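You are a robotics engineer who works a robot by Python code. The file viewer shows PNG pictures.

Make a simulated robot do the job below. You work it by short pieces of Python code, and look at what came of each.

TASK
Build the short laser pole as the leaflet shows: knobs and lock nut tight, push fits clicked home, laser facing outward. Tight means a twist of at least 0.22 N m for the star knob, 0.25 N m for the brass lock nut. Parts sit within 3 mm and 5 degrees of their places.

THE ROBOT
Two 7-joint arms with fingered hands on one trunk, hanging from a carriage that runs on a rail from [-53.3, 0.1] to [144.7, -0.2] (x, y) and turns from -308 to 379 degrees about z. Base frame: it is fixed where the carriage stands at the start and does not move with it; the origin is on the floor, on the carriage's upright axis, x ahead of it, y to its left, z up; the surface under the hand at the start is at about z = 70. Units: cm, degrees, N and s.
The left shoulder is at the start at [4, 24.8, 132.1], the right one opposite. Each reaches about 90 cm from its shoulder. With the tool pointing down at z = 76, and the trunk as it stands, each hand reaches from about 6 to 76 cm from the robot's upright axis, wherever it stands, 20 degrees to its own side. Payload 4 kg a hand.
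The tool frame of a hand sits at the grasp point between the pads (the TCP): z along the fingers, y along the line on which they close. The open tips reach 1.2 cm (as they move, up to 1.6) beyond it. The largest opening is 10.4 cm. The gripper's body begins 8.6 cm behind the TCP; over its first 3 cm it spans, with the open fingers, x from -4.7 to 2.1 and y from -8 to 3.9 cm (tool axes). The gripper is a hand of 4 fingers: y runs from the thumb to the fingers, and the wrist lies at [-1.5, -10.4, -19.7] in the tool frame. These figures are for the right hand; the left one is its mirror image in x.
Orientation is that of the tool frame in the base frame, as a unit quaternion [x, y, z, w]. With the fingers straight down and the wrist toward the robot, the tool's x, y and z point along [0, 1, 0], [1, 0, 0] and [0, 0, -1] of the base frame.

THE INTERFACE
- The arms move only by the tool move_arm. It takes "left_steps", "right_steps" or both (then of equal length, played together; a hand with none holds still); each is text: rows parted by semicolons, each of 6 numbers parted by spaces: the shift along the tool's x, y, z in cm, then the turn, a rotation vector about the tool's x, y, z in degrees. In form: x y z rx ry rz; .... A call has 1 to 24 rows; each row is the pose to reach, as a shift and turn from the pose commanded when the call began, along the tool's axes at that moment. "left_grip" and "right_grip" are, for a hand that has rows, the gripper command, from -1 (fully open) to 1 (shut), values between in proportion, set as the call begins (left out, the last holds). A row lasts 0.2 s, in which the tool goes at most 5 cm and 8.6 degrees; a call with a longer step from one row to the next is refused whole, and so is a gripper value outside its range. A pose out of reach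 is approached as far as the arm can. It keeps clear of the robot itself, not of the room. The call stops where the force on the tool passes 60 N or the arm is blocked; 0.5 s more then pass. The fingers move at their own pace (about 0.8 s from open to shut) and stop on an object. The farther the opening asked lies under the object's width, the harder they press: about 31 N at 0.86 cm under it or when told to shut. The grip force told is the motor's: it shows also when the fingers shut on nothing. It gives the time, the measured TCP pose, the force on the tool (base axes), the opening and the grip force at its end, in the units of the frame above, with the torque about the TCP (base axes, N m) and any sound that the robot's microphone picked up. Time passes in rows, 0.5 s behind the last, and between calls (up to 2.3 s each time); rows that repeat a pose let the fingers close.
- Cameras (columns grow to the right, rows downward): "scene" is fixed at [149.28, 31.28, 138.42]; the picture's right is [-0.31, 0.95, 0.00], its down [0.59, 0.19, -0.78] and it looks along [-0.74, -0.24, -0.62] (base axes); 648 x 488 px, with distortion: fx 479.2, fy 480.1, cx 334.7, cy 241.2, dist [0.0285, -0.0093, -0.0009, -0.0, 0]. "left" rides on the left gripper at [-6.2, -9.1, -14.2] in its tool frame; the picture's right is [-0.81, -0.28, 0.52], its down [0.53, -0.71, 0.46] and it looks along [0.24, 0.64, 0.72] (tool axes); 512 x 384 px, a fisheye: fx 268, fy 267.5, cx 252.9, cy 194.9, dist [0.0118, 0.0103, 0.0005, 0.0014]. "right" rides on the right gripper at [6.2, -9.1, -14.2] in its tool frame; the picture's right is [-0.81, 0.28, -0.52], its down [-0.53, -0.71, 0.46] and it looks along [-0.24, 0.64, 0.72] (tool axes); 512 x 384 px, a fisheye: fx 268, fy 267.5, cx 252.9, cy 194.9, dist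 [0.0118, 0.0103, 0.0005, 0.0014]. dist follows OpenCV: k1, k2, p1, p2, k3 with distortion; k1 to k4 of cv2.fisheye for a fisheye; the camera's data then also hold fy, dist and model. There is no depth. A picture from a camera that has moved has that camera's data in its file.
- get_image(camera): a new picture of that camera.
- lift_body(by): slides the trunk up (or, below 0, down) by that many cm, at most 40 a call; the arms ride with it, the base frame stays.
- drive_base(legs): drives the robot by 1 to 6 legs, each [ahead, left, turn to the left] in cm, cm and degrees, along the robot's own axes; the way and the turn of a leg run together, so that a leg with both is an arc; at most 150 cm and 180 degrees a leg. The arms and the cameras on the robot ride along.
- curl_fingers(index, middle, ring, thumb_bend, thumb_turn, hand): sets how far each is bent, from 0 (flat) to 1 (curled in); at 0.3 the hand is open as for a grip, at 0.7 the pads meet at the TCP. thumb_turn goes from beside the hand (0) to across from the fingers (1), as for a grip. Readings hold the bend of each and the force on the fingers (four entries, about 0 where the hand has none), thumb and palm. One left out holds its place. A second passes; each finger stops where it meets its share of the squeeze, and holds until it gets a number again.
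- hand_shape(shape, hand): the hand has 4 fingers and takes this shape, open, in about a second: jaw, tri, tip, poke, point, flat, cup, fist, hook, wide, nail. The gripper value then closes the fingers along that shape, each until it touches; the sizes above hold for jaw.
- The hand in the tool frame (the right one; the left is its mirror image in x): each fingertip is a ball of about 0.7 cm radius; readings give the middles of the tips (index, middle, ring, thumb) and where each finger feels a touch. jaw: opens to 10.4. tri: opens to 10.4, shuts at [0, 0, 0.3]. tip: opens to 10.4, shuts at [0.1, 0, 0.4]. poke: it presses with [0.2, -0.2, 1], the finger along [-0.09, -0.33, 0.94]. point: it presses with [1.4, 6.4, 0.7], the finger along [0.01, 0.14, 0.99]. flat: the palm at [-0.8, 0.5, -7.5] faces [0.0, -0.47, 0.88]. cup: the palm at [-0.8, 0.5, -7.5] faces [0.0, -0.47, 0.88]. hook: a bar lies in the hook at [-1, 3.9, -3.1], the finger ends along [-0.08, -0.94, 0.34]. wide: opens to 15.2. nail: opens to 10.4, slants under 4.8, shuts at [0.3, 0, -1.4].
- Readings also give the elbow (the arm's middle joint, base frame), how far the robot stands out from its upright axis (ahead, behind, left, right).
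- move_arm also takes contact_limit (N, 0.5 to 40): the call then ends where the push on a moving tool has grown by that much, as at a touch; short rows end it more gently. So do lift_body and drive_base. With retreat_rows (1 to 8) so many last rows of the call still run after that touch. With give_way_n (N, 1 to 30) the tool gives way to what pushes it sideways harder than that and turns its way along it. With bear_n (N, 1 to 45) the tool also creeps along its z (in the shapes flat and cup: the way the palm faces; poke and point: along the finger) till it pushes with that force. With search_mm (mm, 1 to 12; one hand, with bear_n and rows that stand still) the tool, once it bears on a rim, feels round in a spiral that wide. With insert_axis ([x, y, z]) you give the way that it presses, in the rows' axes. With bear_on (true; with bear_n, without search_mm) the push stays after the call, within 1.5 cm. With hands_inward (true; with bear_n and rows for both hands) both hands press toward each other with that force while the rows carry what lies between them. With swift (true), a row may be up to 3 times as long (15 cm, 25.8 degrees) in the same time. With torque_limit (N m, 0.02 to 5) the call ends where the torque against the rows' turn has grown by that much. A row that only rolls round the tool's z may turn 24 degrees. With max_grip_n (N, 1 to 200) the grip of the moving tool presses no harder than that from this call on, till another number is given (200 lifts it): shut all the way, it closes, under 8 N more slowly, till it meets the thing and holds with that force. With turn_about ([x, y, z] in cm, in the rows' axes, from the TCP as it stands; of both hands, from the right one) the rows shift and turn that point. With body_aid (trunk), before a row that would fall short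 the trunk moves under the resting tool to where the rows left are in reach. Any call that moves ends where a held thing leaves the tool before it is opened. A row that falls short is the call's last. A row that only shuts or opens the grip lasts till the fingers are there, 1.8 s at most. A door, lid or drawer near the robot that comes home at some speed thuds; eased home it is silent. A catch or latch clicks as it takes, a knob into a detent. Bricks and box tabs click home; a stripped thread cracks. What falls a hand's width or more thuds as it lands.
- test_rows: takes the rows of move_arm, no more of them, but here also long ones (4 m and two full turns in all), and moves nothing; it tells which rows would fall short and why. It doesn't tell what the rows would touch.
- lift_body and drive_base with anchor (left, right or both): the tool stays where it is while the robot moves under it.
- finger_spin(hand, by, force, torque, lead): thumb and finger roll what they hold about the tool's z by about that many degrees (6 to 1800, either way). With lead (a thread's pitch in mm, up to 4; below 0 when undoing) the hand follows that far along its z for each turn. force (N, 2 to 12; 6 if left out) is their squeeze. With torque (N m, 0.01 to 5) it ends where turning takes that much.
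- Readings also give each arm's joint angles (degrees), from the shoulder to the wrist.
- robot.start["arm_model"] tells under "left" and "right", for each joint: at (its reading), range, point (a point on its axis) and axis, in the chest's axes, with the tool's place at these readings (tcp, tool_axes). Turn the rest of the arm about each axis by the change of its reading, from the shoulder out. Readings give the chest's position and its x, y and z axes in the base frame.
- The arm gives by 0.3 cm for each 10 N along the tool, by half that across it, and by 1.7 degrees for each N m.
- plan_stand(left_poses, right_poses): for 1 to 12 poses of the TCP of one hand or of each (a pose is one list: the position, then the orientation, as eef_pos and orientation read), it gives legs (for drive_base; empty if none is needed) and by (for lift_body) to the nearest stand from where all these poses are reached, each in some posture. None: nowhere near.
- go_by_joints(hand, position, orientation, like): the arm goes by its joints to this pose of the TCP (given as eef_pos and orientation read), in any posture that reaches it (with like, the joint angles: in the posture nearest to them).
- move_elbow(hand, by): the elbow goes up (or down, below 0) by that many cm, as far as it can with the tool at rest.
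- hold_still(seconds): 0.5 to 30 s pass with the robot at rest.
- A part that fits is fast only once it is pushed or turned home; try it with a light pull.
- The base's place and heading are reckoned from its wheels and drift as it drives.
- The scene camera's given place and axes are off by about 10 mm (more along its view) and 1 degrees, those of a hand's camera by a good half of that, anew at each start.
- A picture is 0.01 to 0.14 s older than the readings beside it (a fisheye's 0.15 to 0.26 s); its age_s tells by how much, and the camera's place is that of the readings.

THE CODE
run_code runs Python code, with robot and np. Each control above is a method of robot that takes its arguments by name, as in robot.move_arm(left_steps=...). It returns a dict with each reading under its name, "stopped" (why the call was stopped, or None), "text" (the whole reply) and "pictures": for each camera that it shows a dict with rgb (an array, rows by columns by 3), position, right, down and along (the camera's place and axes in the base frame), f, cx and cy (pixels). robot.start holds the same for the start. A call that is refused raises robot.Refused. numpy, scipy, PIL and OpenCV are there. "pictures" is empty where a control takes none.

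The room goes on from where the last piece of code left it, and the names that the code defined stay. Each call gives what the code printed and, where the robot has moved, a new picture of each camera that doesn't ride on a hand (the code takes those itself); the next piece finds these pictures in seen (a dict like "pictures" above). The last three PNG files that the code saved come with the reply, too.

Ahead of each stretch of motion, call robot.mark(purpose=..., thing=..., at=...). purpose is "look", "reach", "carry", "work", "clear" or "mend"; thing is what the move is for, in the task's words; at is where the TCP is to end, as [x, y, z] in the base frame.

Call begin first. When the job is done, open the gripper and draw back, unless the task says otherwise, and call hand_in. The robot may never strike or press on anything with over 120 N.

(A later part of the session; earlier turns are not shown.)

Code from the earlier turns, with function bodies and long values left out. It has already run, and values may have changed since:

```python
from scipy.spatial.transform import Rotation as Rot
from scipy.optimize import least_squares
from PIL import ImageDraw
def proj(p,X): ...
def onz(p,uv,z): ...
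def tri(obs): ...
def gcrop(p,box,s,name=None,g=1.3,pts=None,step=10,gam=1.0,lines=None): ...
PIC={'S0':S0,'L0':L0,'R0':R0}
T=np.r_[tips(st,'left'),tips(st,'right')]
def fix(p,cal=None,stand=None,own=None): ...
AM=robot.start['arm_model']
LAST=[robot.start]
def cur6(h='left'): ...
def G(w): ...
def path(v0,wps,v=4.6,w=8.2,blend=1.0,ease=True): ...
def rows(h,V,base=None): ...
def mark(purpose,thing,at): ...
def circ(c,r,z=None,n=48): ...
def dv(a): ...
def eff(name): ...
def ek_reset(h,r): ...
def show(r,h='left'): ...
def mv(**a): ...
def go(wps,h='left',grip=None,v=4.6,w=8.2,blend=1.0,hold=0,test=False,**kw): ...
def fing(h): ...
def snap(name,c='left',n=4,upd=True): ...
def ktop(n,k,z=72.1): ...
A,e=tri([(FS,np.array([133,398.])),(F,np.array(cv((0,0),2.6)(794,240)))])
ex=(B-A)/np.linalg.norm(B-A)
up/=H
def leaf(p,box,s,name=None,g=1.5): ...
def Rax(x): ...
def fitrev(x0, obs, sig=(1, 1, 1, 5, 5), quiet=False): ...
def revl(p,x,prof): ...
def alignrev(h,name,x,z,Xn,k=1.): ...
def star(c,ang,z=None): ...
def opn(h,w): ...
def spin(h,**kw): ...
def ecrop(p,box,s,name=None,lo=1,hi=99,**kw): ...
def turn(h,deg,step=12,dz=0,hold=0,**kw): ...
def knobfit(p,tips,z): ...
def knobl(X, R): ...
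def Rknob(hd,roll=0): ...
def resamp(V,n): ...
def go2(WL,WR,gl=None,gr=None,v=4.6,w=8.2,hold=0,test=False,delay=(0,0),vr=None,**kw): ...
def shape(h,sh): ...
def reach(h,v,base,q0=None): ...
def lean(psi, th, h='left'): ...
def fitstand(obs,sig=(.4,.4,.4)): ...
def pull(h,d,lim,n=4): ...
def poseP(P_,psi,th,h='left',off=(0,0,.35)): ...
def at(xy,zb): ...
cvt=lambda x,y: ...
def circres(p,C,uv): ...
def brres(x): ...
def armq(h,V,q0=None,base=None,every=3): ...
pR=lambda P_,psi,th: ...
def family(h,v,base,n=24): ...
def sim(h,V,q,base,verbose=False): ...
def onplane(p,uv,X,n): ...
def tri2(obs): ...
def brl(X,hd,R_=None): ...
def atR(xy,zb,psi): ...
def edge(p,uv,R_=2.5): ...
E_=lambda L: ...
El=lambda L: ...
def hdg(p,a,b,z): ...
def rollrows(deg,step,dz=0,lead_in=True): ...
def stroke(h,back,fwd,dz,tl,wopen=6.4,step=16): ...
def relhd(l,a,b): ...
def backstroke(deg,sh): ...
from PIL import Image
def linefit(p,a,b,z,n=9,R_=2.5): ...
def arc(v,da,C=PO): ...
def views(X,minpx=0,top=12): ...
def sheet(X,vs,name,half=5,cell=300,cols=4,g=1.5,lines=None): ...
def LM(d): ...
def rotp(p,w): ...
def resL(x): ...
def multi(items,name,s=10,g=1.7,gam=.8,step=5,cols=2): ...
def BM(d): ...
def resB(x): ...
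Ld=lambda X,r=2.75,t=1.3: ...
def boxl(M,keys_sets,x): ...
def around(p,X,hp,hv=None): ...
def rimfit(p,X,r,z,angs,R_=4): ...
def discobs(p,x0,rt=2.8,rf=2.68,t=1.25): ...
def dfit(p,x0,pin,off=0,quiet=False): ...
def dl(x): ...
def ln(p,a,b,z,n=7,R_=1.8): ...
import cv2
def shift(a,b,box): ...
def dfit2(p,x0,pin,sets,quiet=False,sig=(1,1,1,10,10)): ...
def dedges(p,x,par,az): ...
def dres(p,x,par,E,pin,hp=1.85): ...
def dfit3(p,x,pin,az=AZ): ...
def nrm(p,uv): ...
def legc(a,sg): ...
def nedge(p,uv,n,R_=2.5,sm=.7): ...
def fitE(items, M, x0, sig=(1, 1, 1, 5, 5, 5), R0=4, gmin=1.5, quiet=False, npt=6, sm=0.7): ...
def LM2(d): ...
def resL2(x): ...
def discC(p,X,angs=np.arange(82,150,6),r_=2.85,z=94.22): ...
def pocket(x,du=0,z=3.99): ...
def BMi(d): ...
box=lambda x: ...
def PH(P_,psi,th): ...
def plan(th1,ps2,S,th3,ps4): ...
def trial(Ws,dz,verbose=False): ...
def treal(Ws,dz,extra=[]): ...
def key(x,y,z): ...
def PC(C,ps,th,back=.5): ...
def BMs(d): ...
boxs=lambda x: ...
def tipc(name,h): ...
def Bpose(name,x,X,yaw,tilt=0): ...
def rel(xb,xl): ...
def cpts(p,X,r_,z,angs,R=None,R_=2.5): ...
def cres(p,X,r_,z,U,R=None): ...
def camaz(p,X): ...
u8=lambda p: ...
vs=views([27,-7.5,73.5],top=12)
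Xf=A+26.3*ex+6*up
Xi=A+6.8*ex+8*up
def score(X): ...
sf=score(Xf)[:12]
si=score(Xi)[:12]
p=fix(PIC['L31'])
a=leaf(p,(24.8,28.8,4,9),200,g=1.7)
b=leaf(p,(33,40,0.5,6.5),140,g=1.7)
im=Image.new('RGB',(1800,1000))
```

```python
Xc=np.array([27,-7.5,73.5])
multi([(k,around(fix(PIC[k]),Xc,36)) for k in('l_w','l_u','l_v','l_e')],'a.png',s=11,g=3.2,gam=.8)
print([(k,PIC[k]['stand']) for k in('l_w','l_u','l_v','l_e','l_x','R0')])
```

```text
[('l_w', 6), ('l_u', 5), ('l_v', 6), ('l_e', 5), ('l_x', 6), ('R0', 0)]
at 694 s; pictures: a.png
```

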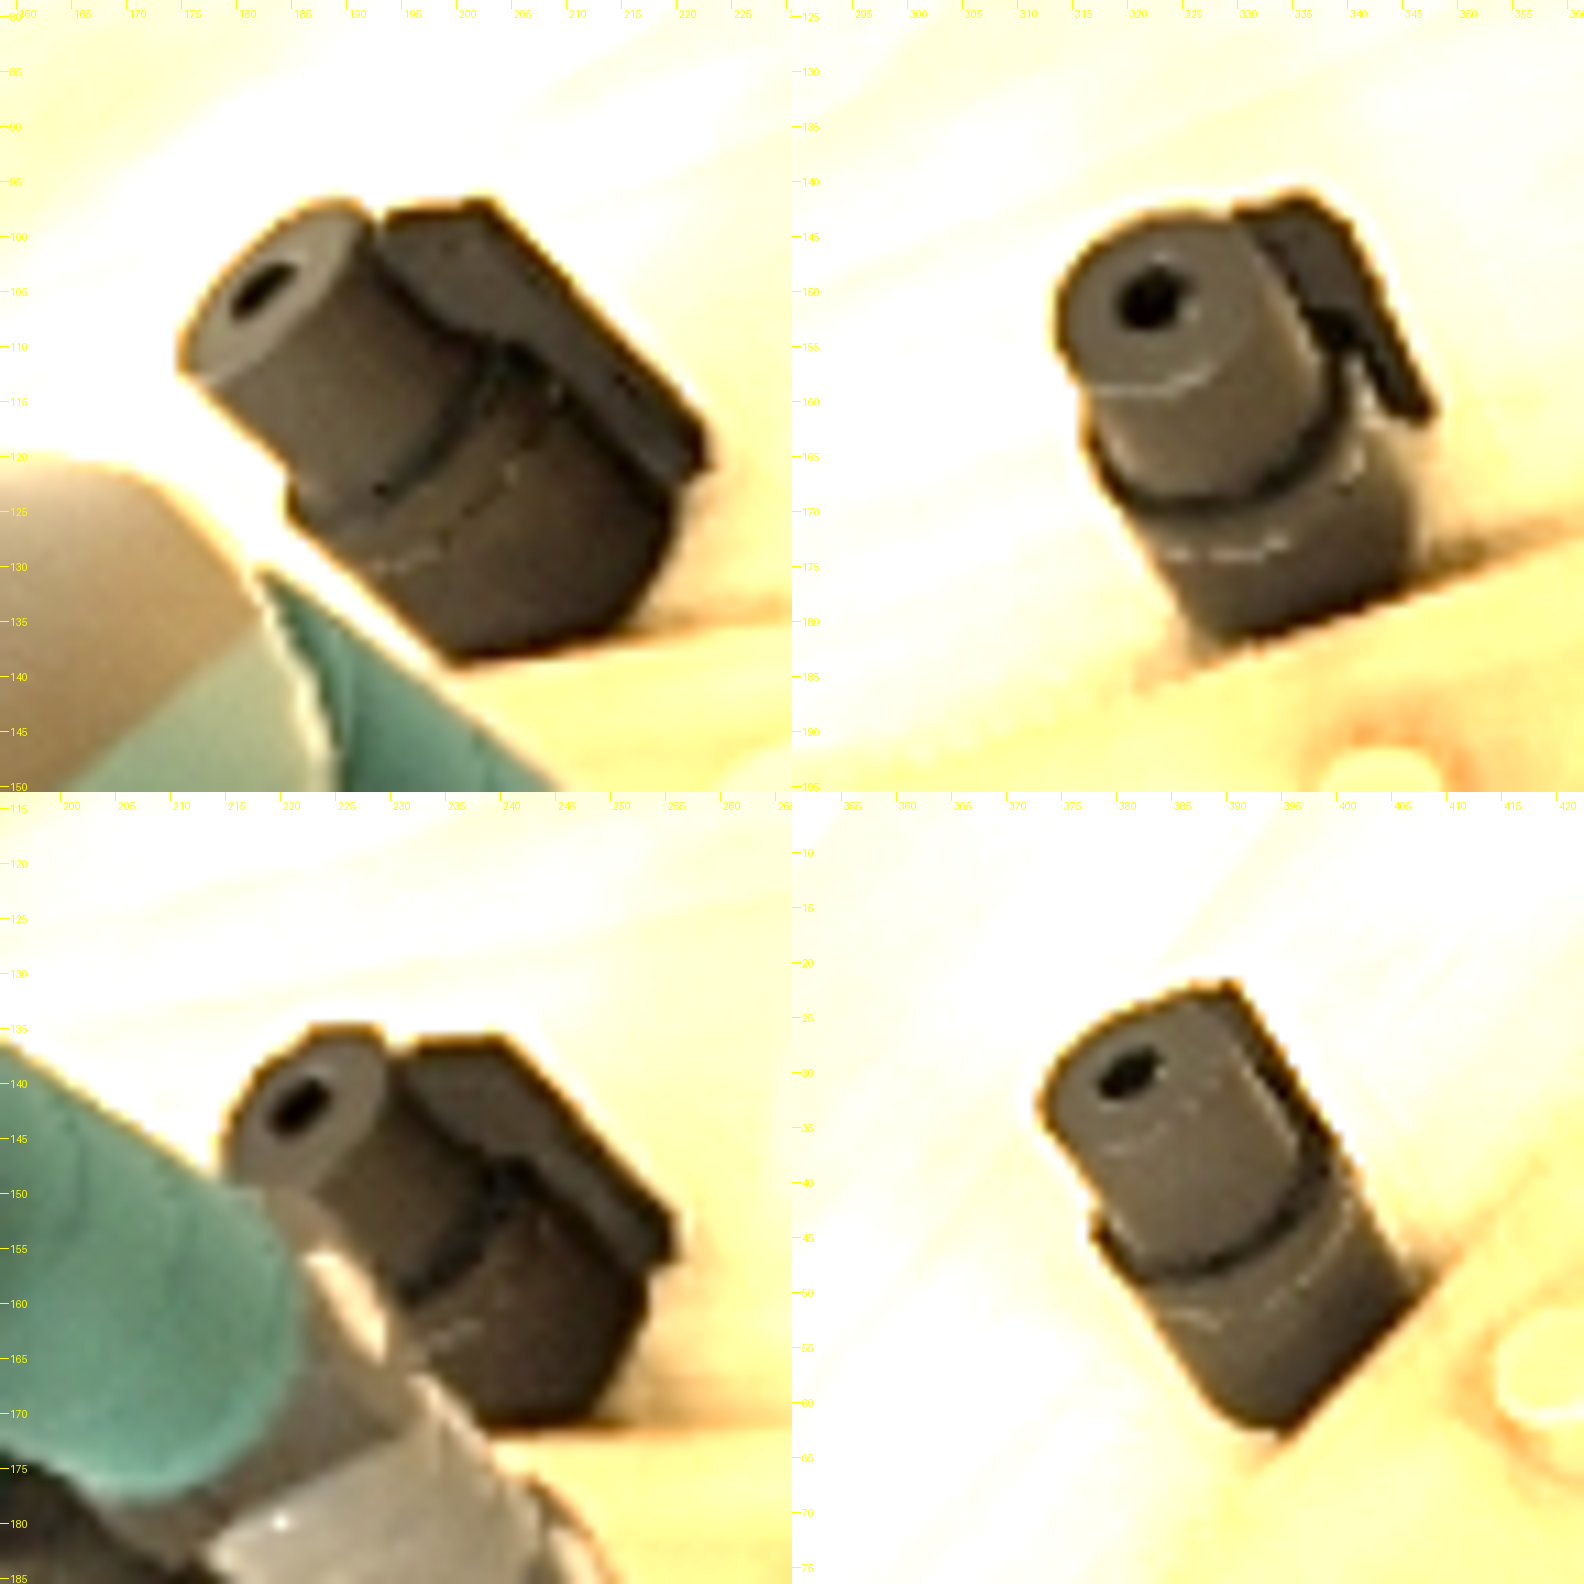

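```python
P=lambda k:fix(PIC[k])
H=tri([(P('l_w'),(182.7,104.5)),(P('l_u'),(322.0,150.7)),(P('l_v'),(221.7,142.2)),(P('l_e'),(381,30))]); print(H)
def capsil(q,x=None):
    # q: r1,h1,r2,h2,ro,zt_in,zt_out,zb,ri,w ; returns convex pieces in part frame
    r1,h1,r2,h2,ro,zi,zo,zb,ri,w=q
    pcs=[np.r_[circ([0,0,0],r2,n=24),circ([0,0,h2],r2,n=24)],np.r_[circ([0,0,h2],r1,n=24),circ([0,0,h1],r1,n=24)]]
    pcs.append(np.array([[a,s*w/2,z] for a,z in((r1-.1,zi),(ro,zo),(ro,h2+.3),(r1-.1,h2+.3)) for s in(-1,1)]))
    pcs.append(np.array([[a,s*w/2,z] for a,z in((ri,zo),(ro,zo),(ro,zb),(ri,zb)) for s in(-1,1)]))
    return pcs
def capl(p,X,yaw,q,R=None):
    R=(R or Rot.identity())*Rot.from_euler('z',yaw,degrees=True); out=[]
    for pc in capsil(q):
        U=proj(p,X+R.apply(pc)).astype(np.float32); h=cv2.convexHull(U)[:,0]; out.append(np.r_[h,h[:1]])
    out.append(proj(p,X+R.apply(circ([0,0,q[1]],q[0])))); out.append(proj(p,X+R.apply(circ([0,0,q[1]],.5))));out.append(proj(p,X+R.apply(circ([0,0,q[3]],q[2]))))
    return out
qC=np.array([1.55,H[0][2]-70 if isinstance(H,tuple) else H[2]-70,2.0,4.0,3.0,6.3,5.5,1.4,2.4,1.0])
Hc=H[0] if isinstance(H,tuple) else H
multi([(k,around(P(k),Xc,36),capl(P(k),np.r_[Hc[:2],70],205,qC)) for k in('l_w','l_u','l_v','l_e')],'a.png',s=11,g=3.2,gam=.8)
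```

```text
(array([26.88, -7.32, 76.23]), [[-0.1, -0.2], [-0.2, 0.3], [-0.1, -0.9], [0.7, 0.3]])
at 694 s; pictures: a.png
```

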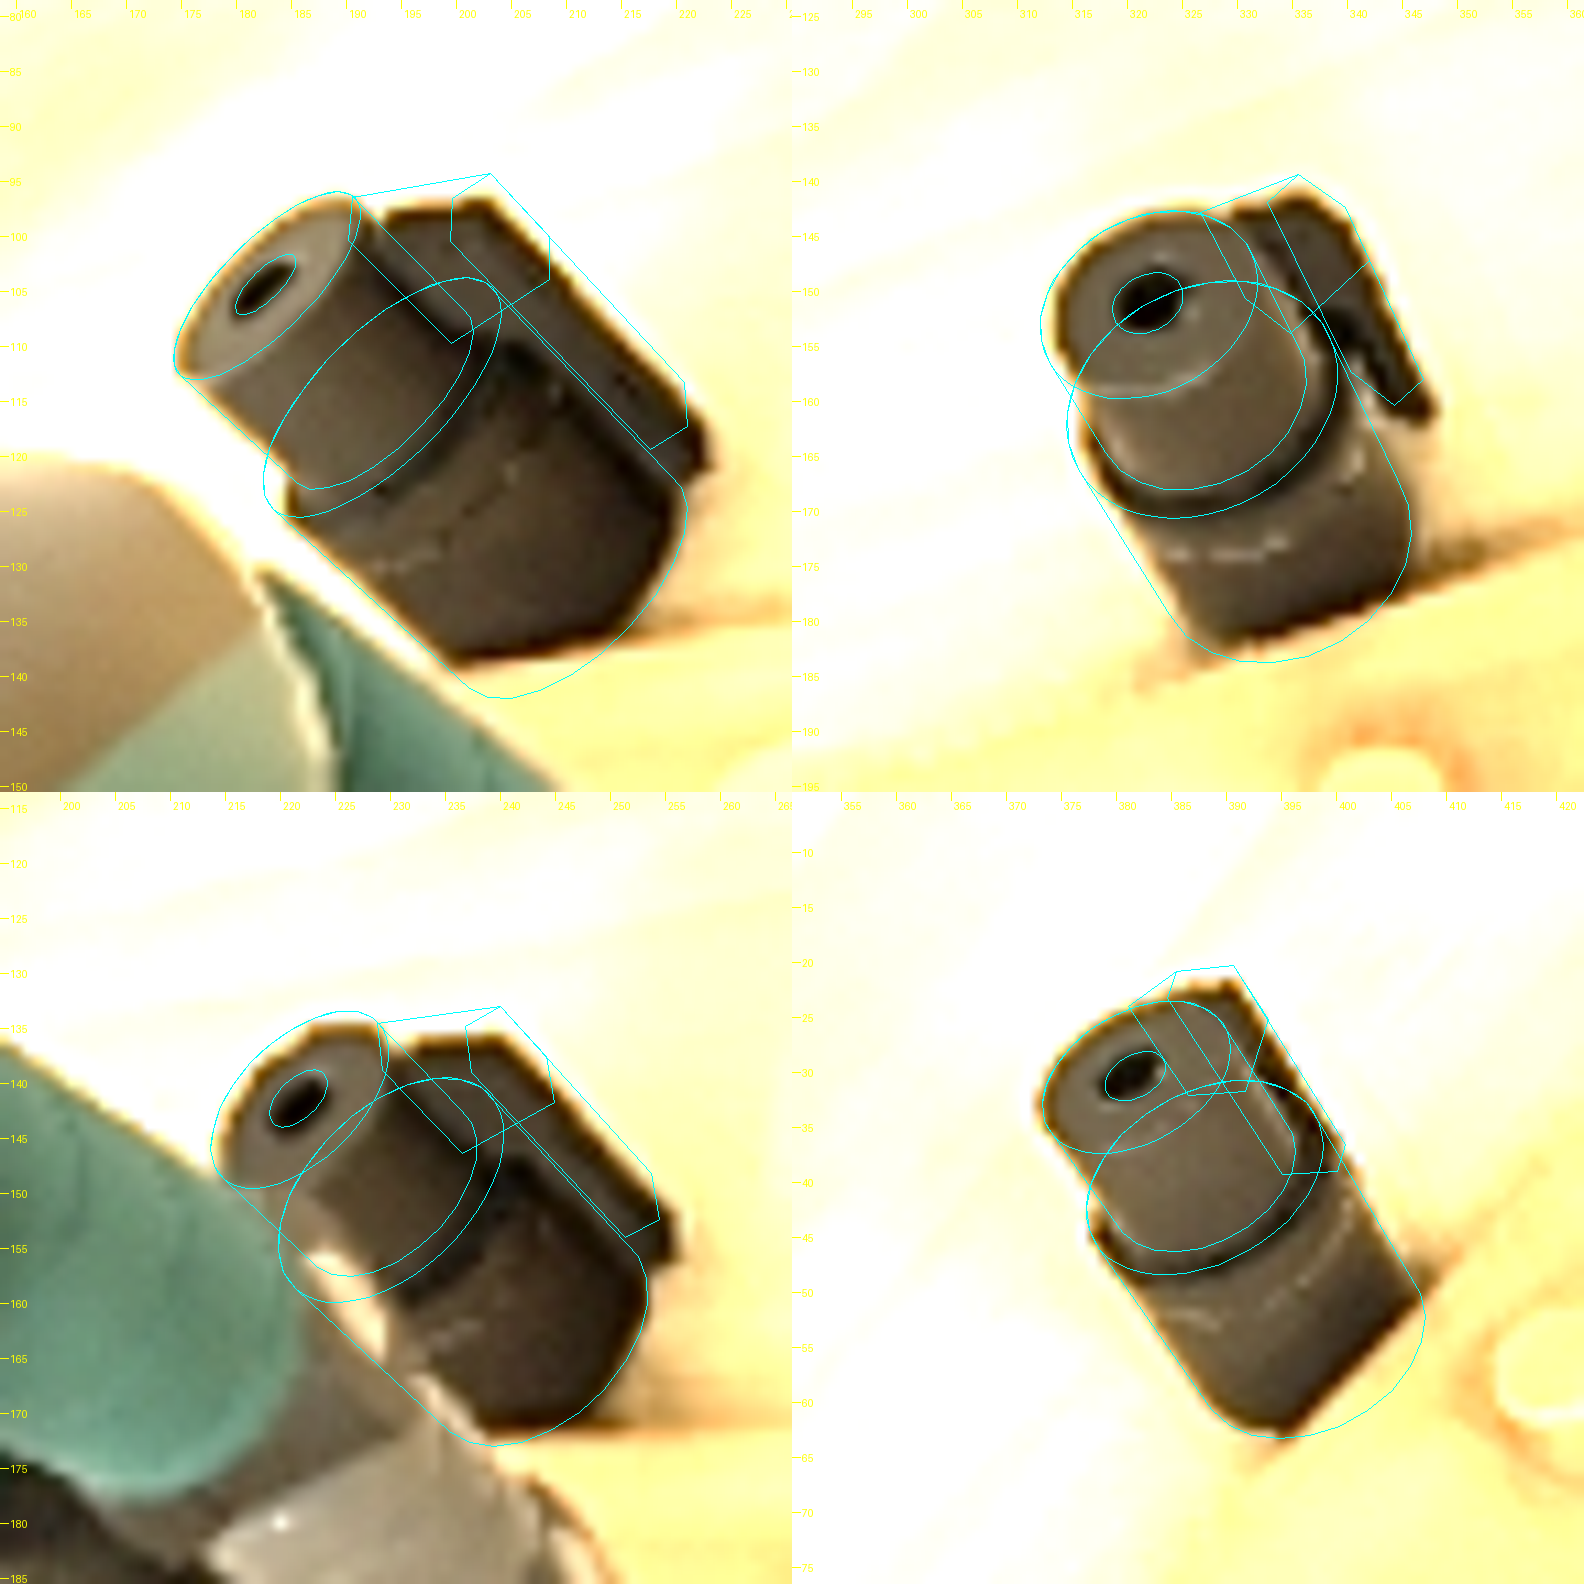

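```python
from scipy import ndimage
def contour(p,box,thr=None,seed=None,up_=4):
    a=p['rgb'][box[1]:box[3],box[0]:box[2]].astype(np.float32)[...,0]; a=cv2.resize(a,None,fx=up_,fy=up_,interpolation=cv2.INTER_CUBIC)
    if thr is None: thr=(np.percentile(a,8)+np.percentile(a,65))/2
    m=(a<thr).astype(np.uint8); n,lab=cv2.connectedComponents(m); s_=seed if seed is not None else ((box[0]+box[2])/2,(box[1]+box[3])/2)
    k=lab[int((s_[1]-box[1]+.5)*up_),int((s_[0]-box[0]+.5)*up_)]; cs,_=cv2.findContours((lab==k).astype(np.uint8),cv2.RETR_EXTERNAL,cv2.CHAIN_APPROX_NONE); c=max(cs,key=len)[::6,0]
    return (c+.5)/up_-.5+box[:2]
def sdpoly(U,h):
    # signed distance to a convex polygon h (closed), + outside
    a=h[:-1]; b=h[1:]; d=b-a; t=np.clip(((U[:,None]-a)*d).sum(2)/np.maximum((d*d).sum(1),1e-9),0,1); D=np.linalg.norm(U[:,None]-(a+t[...,None]*d),axis=2).min(1)
    cr=d[:,0]*(U[:,None,1]-a[:,1])-d[:,1]*(U[:,None,0]-a[:,0]); ins=(cr>=0).all(1)|(cr<=0).all(1); return np.where(ins,-D,D)
def hulls(p,pcs):
    out=[]
    for pc in pcs:
        U=proj(p,pc); i=cv2.convexHull(U.astype(np.float32),returnPoints=False)[:,0]; out.append(U[np.r_[i,i[0]]])
    return out
def sdun(U,hs): return np.min([sdpoly(U,h) for h in hs],0)
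CT={}
for k,f in(('l_w',lambda u:(u[:,1]<133)&(u[:,0]-u[:,1]>57.5)),('l_u',lambda u:u[:,1]<172),('l_v',lambda u:((u[:,1]<147)&(u[:,0]>213))|((u[:,0]>245)&(u[:,1]<167))),('l_e',lambda u:(u[:,1]<44)|((u[:,0]<390)&(u[:,1]<60))),('l_x',lambda u:(u[:,1]<138)&(u[:,0]-u[:,1]>58))):
    c=contour(P(k),around(P(k),Xc,30)); CT[k]=c[f(c)]
ks=list(CT); PP={k:P(k) for k in ks}
def res(x):
    X=np.r_[x[:2],70]; R=Rot.from_euler('z',x[2],degrees=True); pcs=[X+R.apply(pc) for pc in capsil(x[3:13])]; o=[(x[3:13]-qC)/1.,x[13:]/.5]
    for i,k in enumerate(ks): o.append(sdun(CT[k]+x[13+2*i:15+2*i],hulls(PP[k],pcs))/.6)
    return np.concatenate(o)
o=least_squares(res,np.r_[Hc[:2],205,qC,np.zeros(2*len(ks))],loss='soft_l1',x_scale=np.r_[.1,.1,3,np.ones(10)*.1,np.ones(2*len(ks))*.5]); xC=o.x; print(xC.round(2),np.sqrt(np.diag(np.linalg.inv(o.jac.T@o.jac)))[:13])
ims=[]
for i,k in enumerate(ks[:4]): ims.append(gcrop(PP[k],around(PP[k],Xc,33),11,None,g=2.5,gam=.8,step=5,pts=CT[k],lines=[u-xC[13+2*i:15+2*i] for u in capl(PP[k],np.r_[xC[:2],70],xC[2],xC[3:13])]))
im=Image.new('RGB',(1452,1452)); [im.paste(c,((i%2)*726,(i//2)*726)) for i,c in enumerate(ims)]; im.save('a.png')
```

```text
[ 26.82  -7.37 203.67   1.55   6.15   2.08   3.55   2.78   6.     5.23   0.48   2.45   1.08   0.06  -0.24  -0.86   0.47  -0.13  -0.94   0.42   0.34  -0.25
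   0.04] [0.06 0.07 1.08 0.02 0.04 0.03 0.08 0.03 0.1  0.06 0.08 0.11 0.09]
at 694 s; pictures: a.png
```

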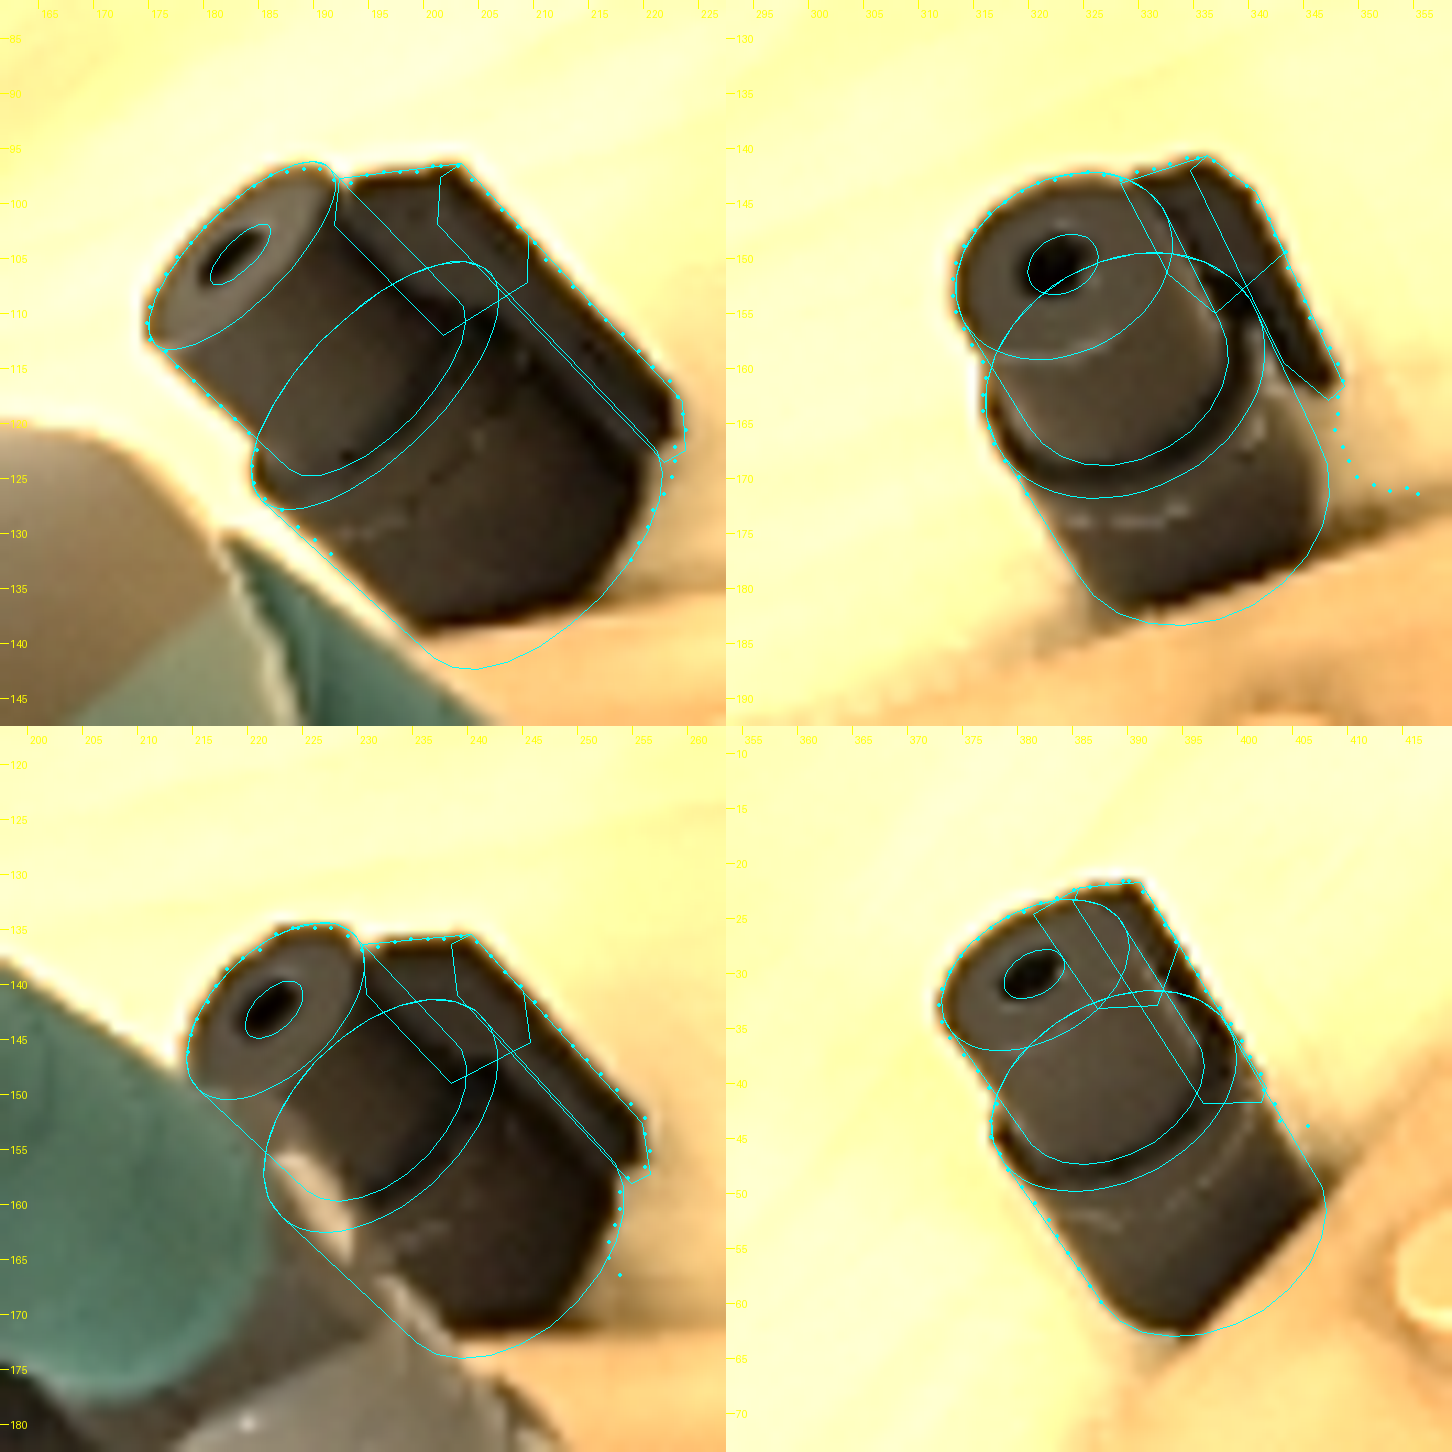

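```python
r=pull('left',0.2,8,n=2)
s=snap('s_z4','scene'); print(shift(PIC['s_z2'],PIC['s_z4'],(403,88,417,128)),shift(PIC['s_z2'],PIC['s_z4'],(408,70,417,90)))
CX=np.array([26.85,-7.33])
c=cur6('left')
W=[[c[0],c[1],113,-55,0,0],[45,6,108,-55,0,0],[*CX,90,-53,0,0],[*CX,74.8,-53,0,0],[*CX,90,-53,0,0],[42,4,116,-68,0,0],[61.6,17.2,117,-83,0,0],[61.6,17.2,112,-83,0,0]]
go(W,'left',test=True)
```

```text
t 694.3 stop: None | est [ 61.64  17.13 106.32 -55.14   0.03  -0.01] meas [ 61.57  17.12 105.98 -55.32   0.08   0.14] F [-1.3, 0.1, -4.9] T [0.03, -0.02, 0.01] w 2.29 gf 14.6
[-0.04 -0.04] [-0.42 -0.2 ]
31 rows: left hand would fall short: row 18, 19, 20 (row 18: joint 4 at its end (1 is at the shoulder); short by 4.3 cm and 2.0 degrees; another posture of the arm reaches the last pose; with body_aid the robot looks for a place from which the rows are in reach)
at 694 s; pictures: scene
```

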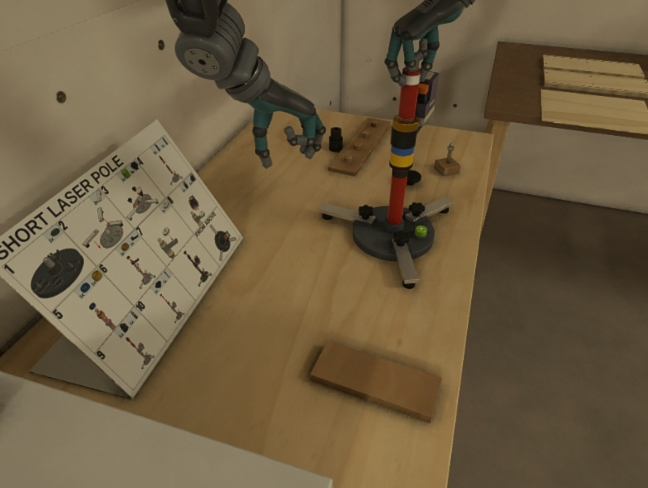

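```python
c=cur6('left')
W1=[[c[0],c[1],113,-55,0,0],[52,10,110,-55,0,0],[38,1,98,-54,0,0],[*CX,81,-53,0,0]]
W2=[[*CX,74.8,-53,0,0],[*CX,82,-53,0,0],[42,2,101,-63,0,0],[55,10,114,-76,0,0],[61.6,17.2,117.5,-83,0,0],[61.6,17.2,112,-83,0,0]]
go(W1+W2,'left',test=True)
V=path(c,W1+W2,4.6,8.2,1.0); armq('left',V,every=2); print(LAST[0]['left_joint angles'],LAST[0]['left_elbow'] if 'left_elbow' in LAST[0] else [k for k in LAST[0] if 'elbow' in k]); print(AM['left']['lo'],AM['left']['hi'])
```

```text
29 rows: every row is in reach
[ 62.  17. 109. -55.   0.  -0.] q [ 48.  10. -92. 106.  76. -68. -52.] err 0.0 el [ 22.  29. 129.]
[ 56.  13. 111. -55.   0.  -0.] q [ 47.  19. -93. 121.  72. -70. -45.] err 0.0 el [ 17.  28. 129.]
[ 49.   8. 108. -55.   0.   0.] q [ 39.  31. -98. 130.  61. -67. -47.] err 0.0 el [ 10.  23. 128.]
[ 43.   4. 102. -54.   0.   0.] q [ 28.  43. -99. 131.  51. -62. -56.] err 0.0 el [  4.  17. 128.]
[ 37.   0.  97. -54.   0.   0.] q [ 15.  53. -97. 127.  46. -54. -67.] err 0.0 el [ -0.  11. 129.]
[ 33.  -3.  90. -54.   0.   0.] q [  5.  55. -94. 115.  46. -43. -78.] err 0.0 el [ -1.   7. 130.]
[ 28.  -6.  83. -53.   0.   0.] q [ -1.  52. -92.  99.  52. -33. -92.] err 0.0 el [ -0.   5. 129.]
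[ 27.  -7.  80. -53.   0.   0.] q [ -3.  50. -90.  93.  56. -31. -99.] err 0.0 el [  0.   4. 128.]
[ 31.  -5.  88. -56.   0.   0.] q [ -4.  54. -85. 110.  46. -44. -87.] err 0.0 el [ -1.   4. 129.]
[ 37.  -1.  94. -59.   0.   0.] q [ -1.  51. -83. 122.  44. -60. -80.] err 0.0 el [  0.   6. 128.]
[ 42.   2. 101. -63.   0.   0.] q [  5.  43. -81. 129.  46. -75. -74.] err 0.0 el [  4.   8. 125.]
[ 48.   5. 107. -69.   0.   0.] q [ 18.  30. -83. 129.  55. -86. -67.] err 0.0 el [ 10.  15. 123.]
[ 54.   9. 112. -75.   0.   0.] q [ 35.  16. -86. 124.  71. -89. -60.] err 0.0 el [ 18.  24. 125.]
[ 59.  15. 116. -81.   0.   0.] q [ 51.   5. -87. 110.  87. -87. -66.] err 0.0 el [ 25.  30. 131.]
[ 62.  17. 112. -83.   0.   0.] q [ 54.   1. -92.  99.  90. -82. -75.] err 0.0 el [ 27.  31. 132.]
[46.8, 9.7, -94.2, 102.8, 75.4, -65.8, -55.1] [21.9, 28.32, 128.18]
[ -66.  -23. -147.    2. -164. -115. -172.] [170. 147. 147. 144. 164. 115. 172.]
at 694 s; pictures: scene
```

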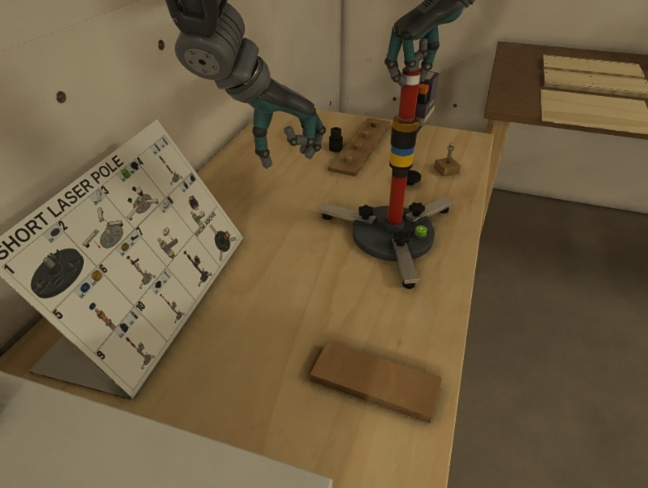

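```python
c=cur6('left'); mark('clear','short top tube',[c[0],c[1],113])
r=opn('left',5.6); ek_reset('left',r)
c=cur6('left')
W1=[[c[0],c[1],113.5,-55,0,0],[52,10,110,-55,0,0],[38,1,98,-54,0,0],[*CX,83,-53,0,0],[*CX,79.5,-53,0,0]]
print(path(c,W1,4.6,8.2,1.0)[:5])
mark('reach','black cap',[*CX,79.5])
r=go(W1,'left',hold=2); fing('left')
l=snap('c_a'); s=snap('s_ca','scene')
gcrop(l,(150,130,400,360),5,'a.png',g=2,gam=.8,lines=capl(l,np.r_[CX,70],xC[2],xC[3:13]))
```

```text
t 695.9 stop: None | est [ 61.64  17.13 106.26 -55.16   0.02   0.  ] meas [ 61.58  17.12 105.98 -55.32  -0.03   0.11] F [-0.31, -0.27, -0.28] T [0.0, 0.01, -0.01] w 5.57 gf 0.0
[[ 61.55  17.09 108.4  -55.22  -0.02   0.07]
 [ 60.41  16.25 112.3  -55.03  -0.     0.01]
 [ 56.95  13.68 111.79 -55.    -0.     0.  ]
 [ 53.58  11.2  110.45 -54.98  -0.     0.  ]
 [ 50.35   8.96 108.48 -54.87   0.     0.  ]]
t 699.4 stop: None | est [ 26.96  -7.47  79.51 -52.73   0.02  -0.04] meas [ 26.96  -7.46  79.53 -52.42   0.07  -0.22] F [0.14, 0.62, -0.34] T [0.0, 0.01, -0.04] w 5.55 gf 0.1
   tips [[-0.85, 3.51, 0.43], [0.77, 3.47, 0.36], [2.46, -0.73, -5.66], [-0.02, -3.56, 0.34]] ff [0.1, 0.0, 0.0, 0.0, 0.1, 0.1] touch None
at 699 s; pictures: scene, a.png
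```

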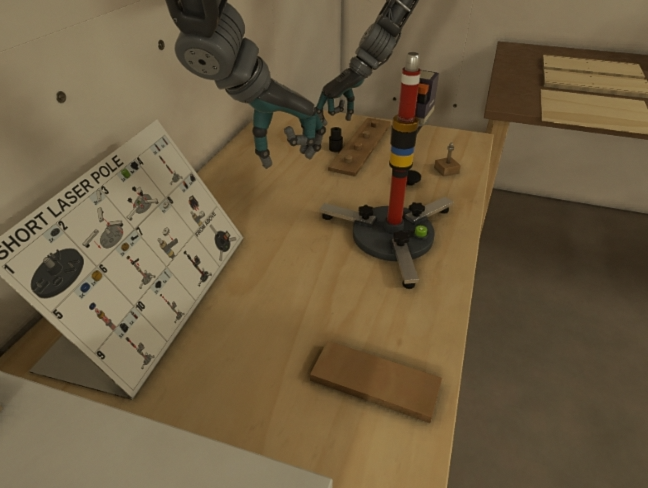

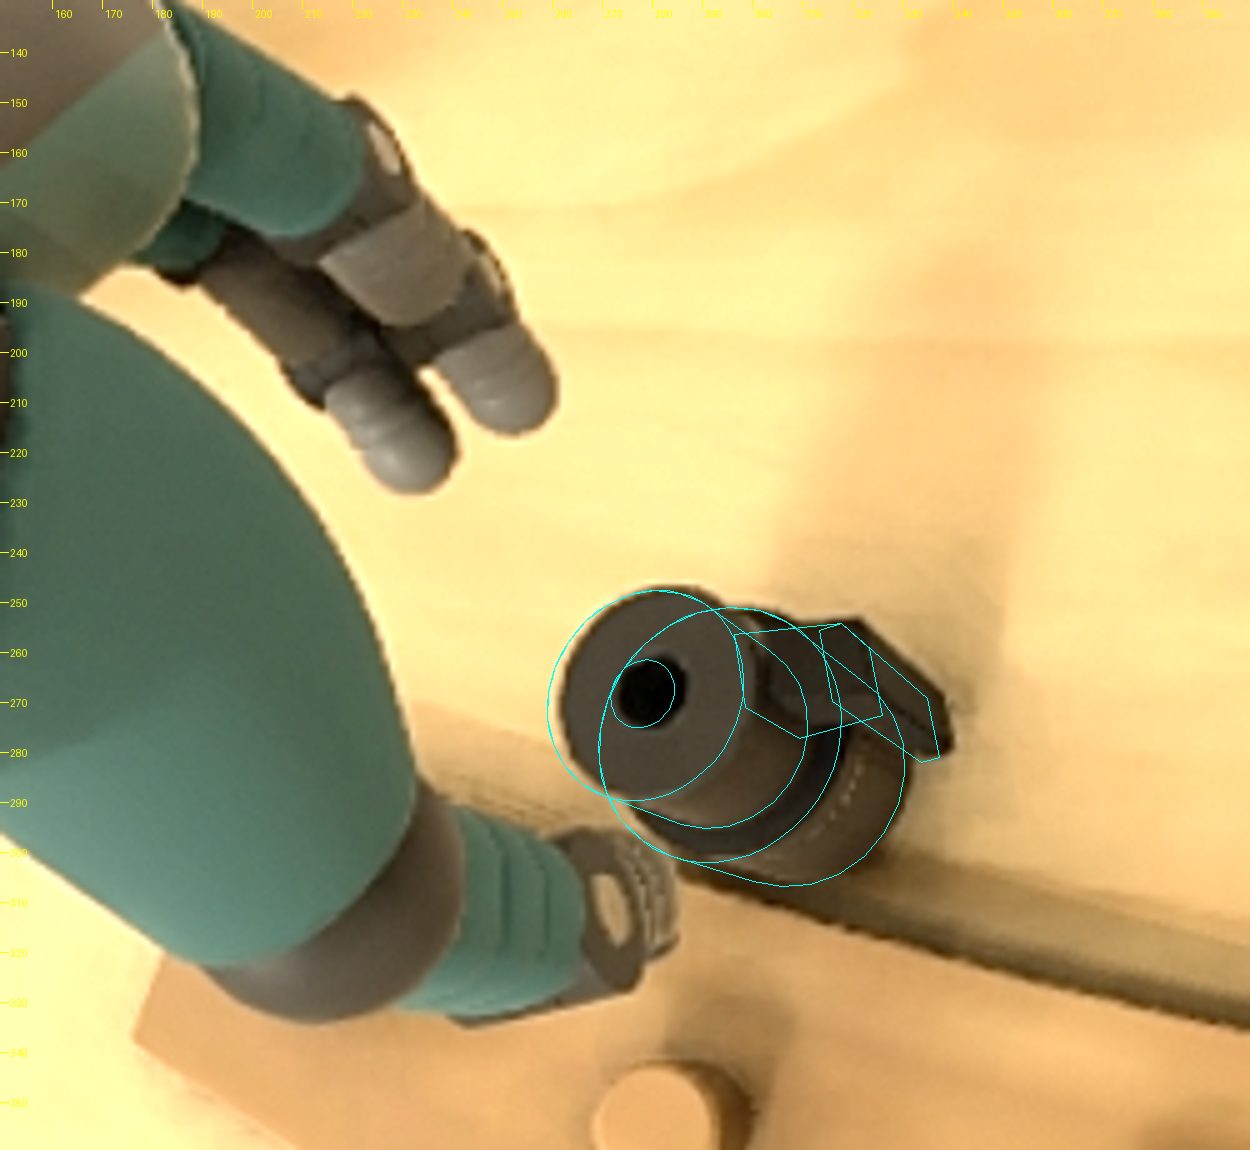

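```python
c=contour(l,(250,235,350,315),thr=62,seed=(285,255)); c=c[(c[:,1]<287)|((c[:,0]>322)&(c[:,1]<296))]; CT['c_a']=c; PP['c_a']=l
ks=['l_w','l_u','l_v','l_e','l_x','c_a']
def res(x):
    X=np.r_[x[:2],70]; R=Rot.from_euler('z',x[2],degrees=True); pcs=[X+R.apply(pc) for pc in capsil(x[3:13])]; o=[(x[3:13]-qC)/1.,x[13:]/1.]
    for i,k in enumerate(ks): o.append(sdun(CT[k]+(x[13+2*i:15+2*i] if k!='c_a' else 0),hulls(PP[k],pcs))/.6)
    return np.concatenate(o)
o=least_squares(res,xC,loss='soft_l1',x_scale=np.r_[.1,.1,3,np.ones(10)*.1,np.ones(10)*.5]); xC=o.x; print(xC.round(2),np.sqrt(np.diag(np.linalg.inv(o.jac.T@o.jac)))[:13])
gcrop(l,(250,235,350,315),11,'a.png',g=2.5,gam=.8,step=5,pts=c,lines=capl(l,np.r_[xC[:2],70],xC[2],xC[3:13])); print(eff('c_a')[0],cur6('left'))
print(l['rgb'][255,285],l['rgb'][240,285],l['rgb'][290,340])
```

```text
[ 26.52  -7.36 204.97   1.57   6.3    2.09   3.6    2.79   6.08   5.31   0.58   2.4    1.17   1.07  -1.48   0.6   -0.91   1.    -2.     1.12  -1.38   0.7
  -1.2 ] [0.03 0.01 0.57 0.02 0.06 0.02 0.09 0.02 0.09 0.08 0.09 0.17 0.04]
[27.   -7.4  79.51] [ 27.    -7.4   79.51 -52.69   0.09  -0.07]
[24.75 21.25 16.  ] [127.    99.75  60.5 ] [80.   61.5  35.75]
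at 699 s; pictures: a.png
```

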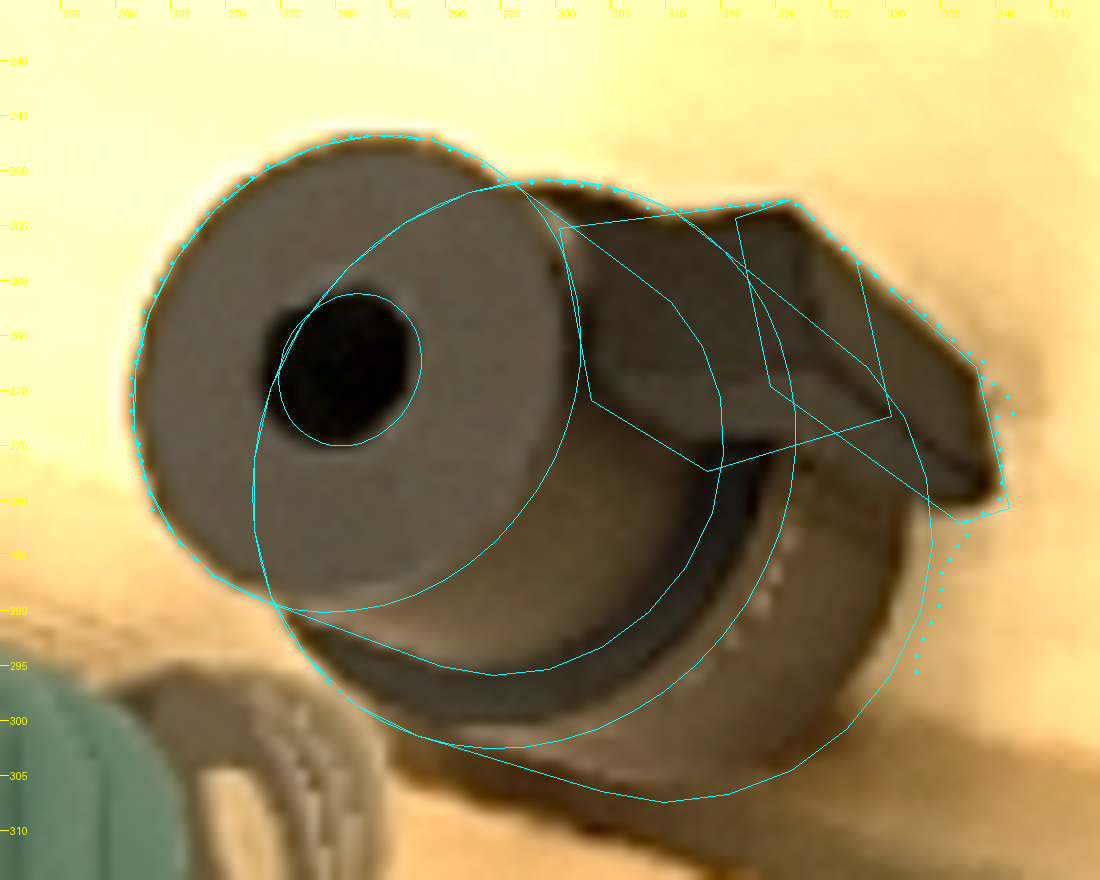

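```python
Hh=onz(l,np.array([(280.0,267.7)]),76.25)[0]; print(Hh)
E=onz(l,np.array([(321.6,253.4),(323.3,268.3)]),75.3); m=E.mean(0)-Hh; print(E,np.degrees(np.arctan2(m[1],m[0]))%360,np.linalg.norm(m[:2]),np.linalg.norm(E[0]-E[1]))
E=onz(l,np.array([(337.7,268.5),(339.7,279)]),70.7); m=E.mean(0)-Hh; print(E,np.degrees(np.arctan2(m[1],m[0]))%360,np.linalg.norm(m[:2]),np.linalg.norm(E[0]-E[1]))
CX=Hh[:2]; T=CX+.17*dv(-53)[:2]
mark('reach','black cap',[*T,74.9])
r=go([[*T,78,-53,0,0],[*T,74.9,-53,0,0]],'left',v=1.6,hold=1,grip=G(4.6))
l=snap('c_b')
gcrop(l,(190,170,350,320),7,'a.png',g=2,gam=.8,lines=capl(l,np.r_[CX,70],204,xC[3:13])+[proj(l,t) for t in tipc('c_b','left')])
print(eff('c_b')[0],onz(l,np.array([(280.0,267.7)]),76.25))
```

```text
26.648062400241052
[[24.22 -9.02 75.3 ]
 [23.85 -7.98 75.3 ]] 265.7495926835794 35.2411835777359 1.1007982953428421
[[24.23 -8.99 70.7 ]
 [23.87 -8.12 70.7 ]] 265.78038395374483 35.298677687451686 0.9461095748190291
Traceback (most recent call last):
  File "code306", line 4, in <module>
    CX=Hh[:2]; T=CX+.17*dv(-53)[:2]
       ~~^^^^
IndexError: invalid index to scalar variable.
at 699 s; pictures: none, as the robot has not moved
```

```python
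Hh=np.atleast_2d(onz(l,np.array([(280.0,267.7)]),76.25))[0]; print(Hh)
for uv,z in(([(321.6,253.4),(323.3,268.3)],75.3),([(337.7,268.5),(339.7,279)],70.7)):
    E_=onz(l,np.array(uv),z); m=E_.mean(0)-Hh; print(np.degrees(np.arctan2(m[1],m[0]))%360,np.linalg.norm(m[:2]))
CX=Hh[:2]; T=CX+.17*dv(-53)[:2]
mark('reach','black cap',[*T,74.9])
r=go([[*T,78,-53,0,0],[*T,74.9,-53,0,0]],'left',v=1.6,hold=1,grip=G(4.6))
l=snap('c_b')
gcrop(l,(190,170,350,320),7,'a.png',g=2,gam=.8,lines=capl(l,np.r_[CX,70],204,xC[3:13])+[proj(l,t) for t in tipc('c_b','left')])
print(eff('c_b')[0])
```

```text
[26.65 -7.38 76.25]
203.16485702457763 2.8409687556292598
204.36597068149132 2.85122588698667
t 700.8 stop: None | est [ 26.78  -7.54  74.94 -53.02  -0.03  -0.02] meas [ 26.84  -7.58  75.04 -53.15   0.04  -0.11] F [0.7, -0.2, -0.1] T [0.0, -0.01, -0.03] w 4.59 gf 0.0
[26.77 -7.54 74.98]
at 701 s; pictures: scene, a.png
```

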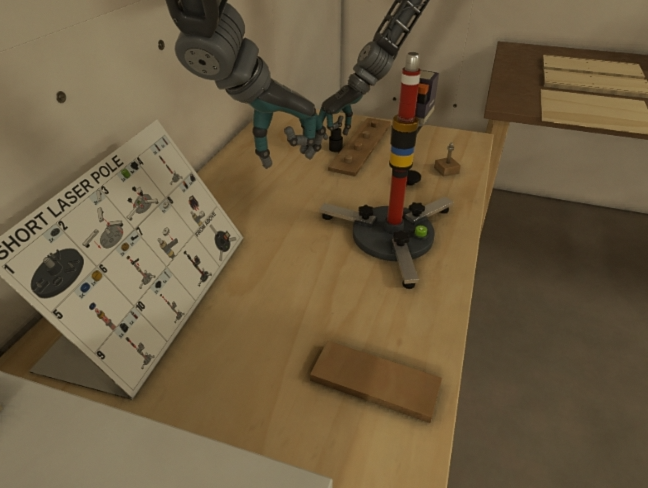

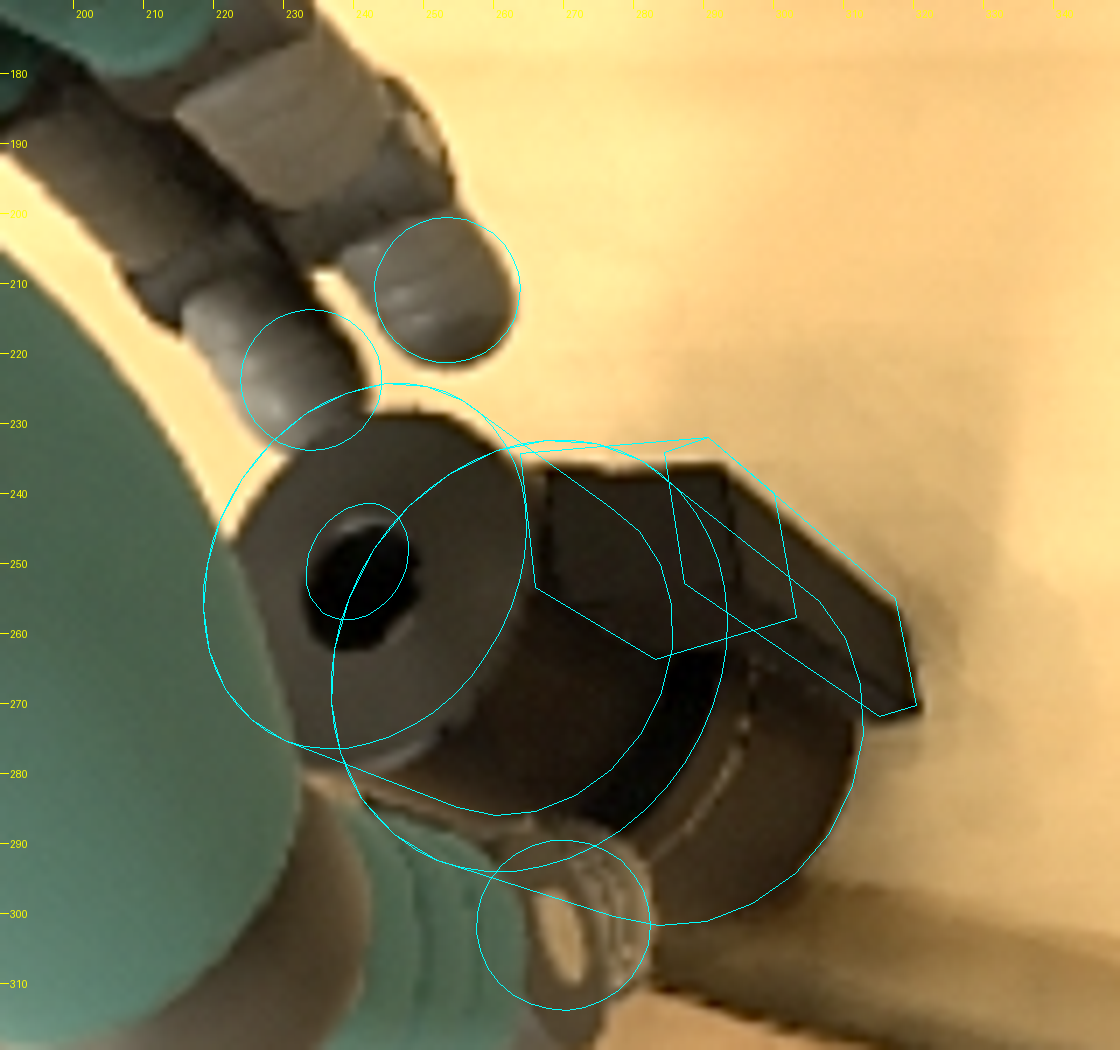

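```python
Hb=np.atleast_2d(onz(l,np.array([(241.3,253.3)]),76.25))[0]; print(Hb)
for uv,z in(([(292.7,236),(294,256)],75.3),([(317.5,257),(321,271)],70.7)):
    E_=onz(l,np.array(uv),z); m=E_.mean(0)-Hb; print(np.degrees(np.arctan2(m[1],m[0]))%360,np.linalg.norm(m[:2]))
d=Hb[:2]+.17*dv(-53)[:2]-eff('c_b')[0][:2]; print(d)
c=cur6('left'); v=c+np.r_[d,-.1,0,0,0]
mark('reach','black cap',v)
r=mv(left_steps=rows('left',[v,v,v]),left_grip=1,max_grip_n=14); show(r,'left'); fing('left')
l=snap('c_c')
gcrop(l,(190,170,350,320),7,'a.png',g=2.6,gam=.8,lines=capl(l,np.r_[Hb[:2],70],204,xC[3:13])); print(eff('c_c')[0])
```

```text
[26.55 -7.19 76.25]
202.47251185995404 2.7964558363976466
205.44549809077594 2.8147317874188467
[-0.12  0.22]
t 701.8 stop: None | est [ 26.67  -7.35  74.92 -52.99  -0.03  -0.03] meas [ 26.73  -7.42  75.04 -52.89   0.04  -0.11] F [0.1, 0.1, 0.31] T [0.0, 0.05, -0.01] w 2.53 gf 0.1
   tips [[-0.92, 1.93, 0.44], [0.92, 1.91, 0.39], [2.47, -0.62, -5.49], [-0.04, -2.19, 0.34]] ff [0.5, 0.8, 0.1, 0.1, 1.4, 0.0] touch [[-0.53, 1.39, 0.35], [0.85, 1.35, 0.44], None, [0.13, -1.59, 0.25]]
[26.68 -7.34 74.95]
at 702 s; pictures: scene, a.png
```

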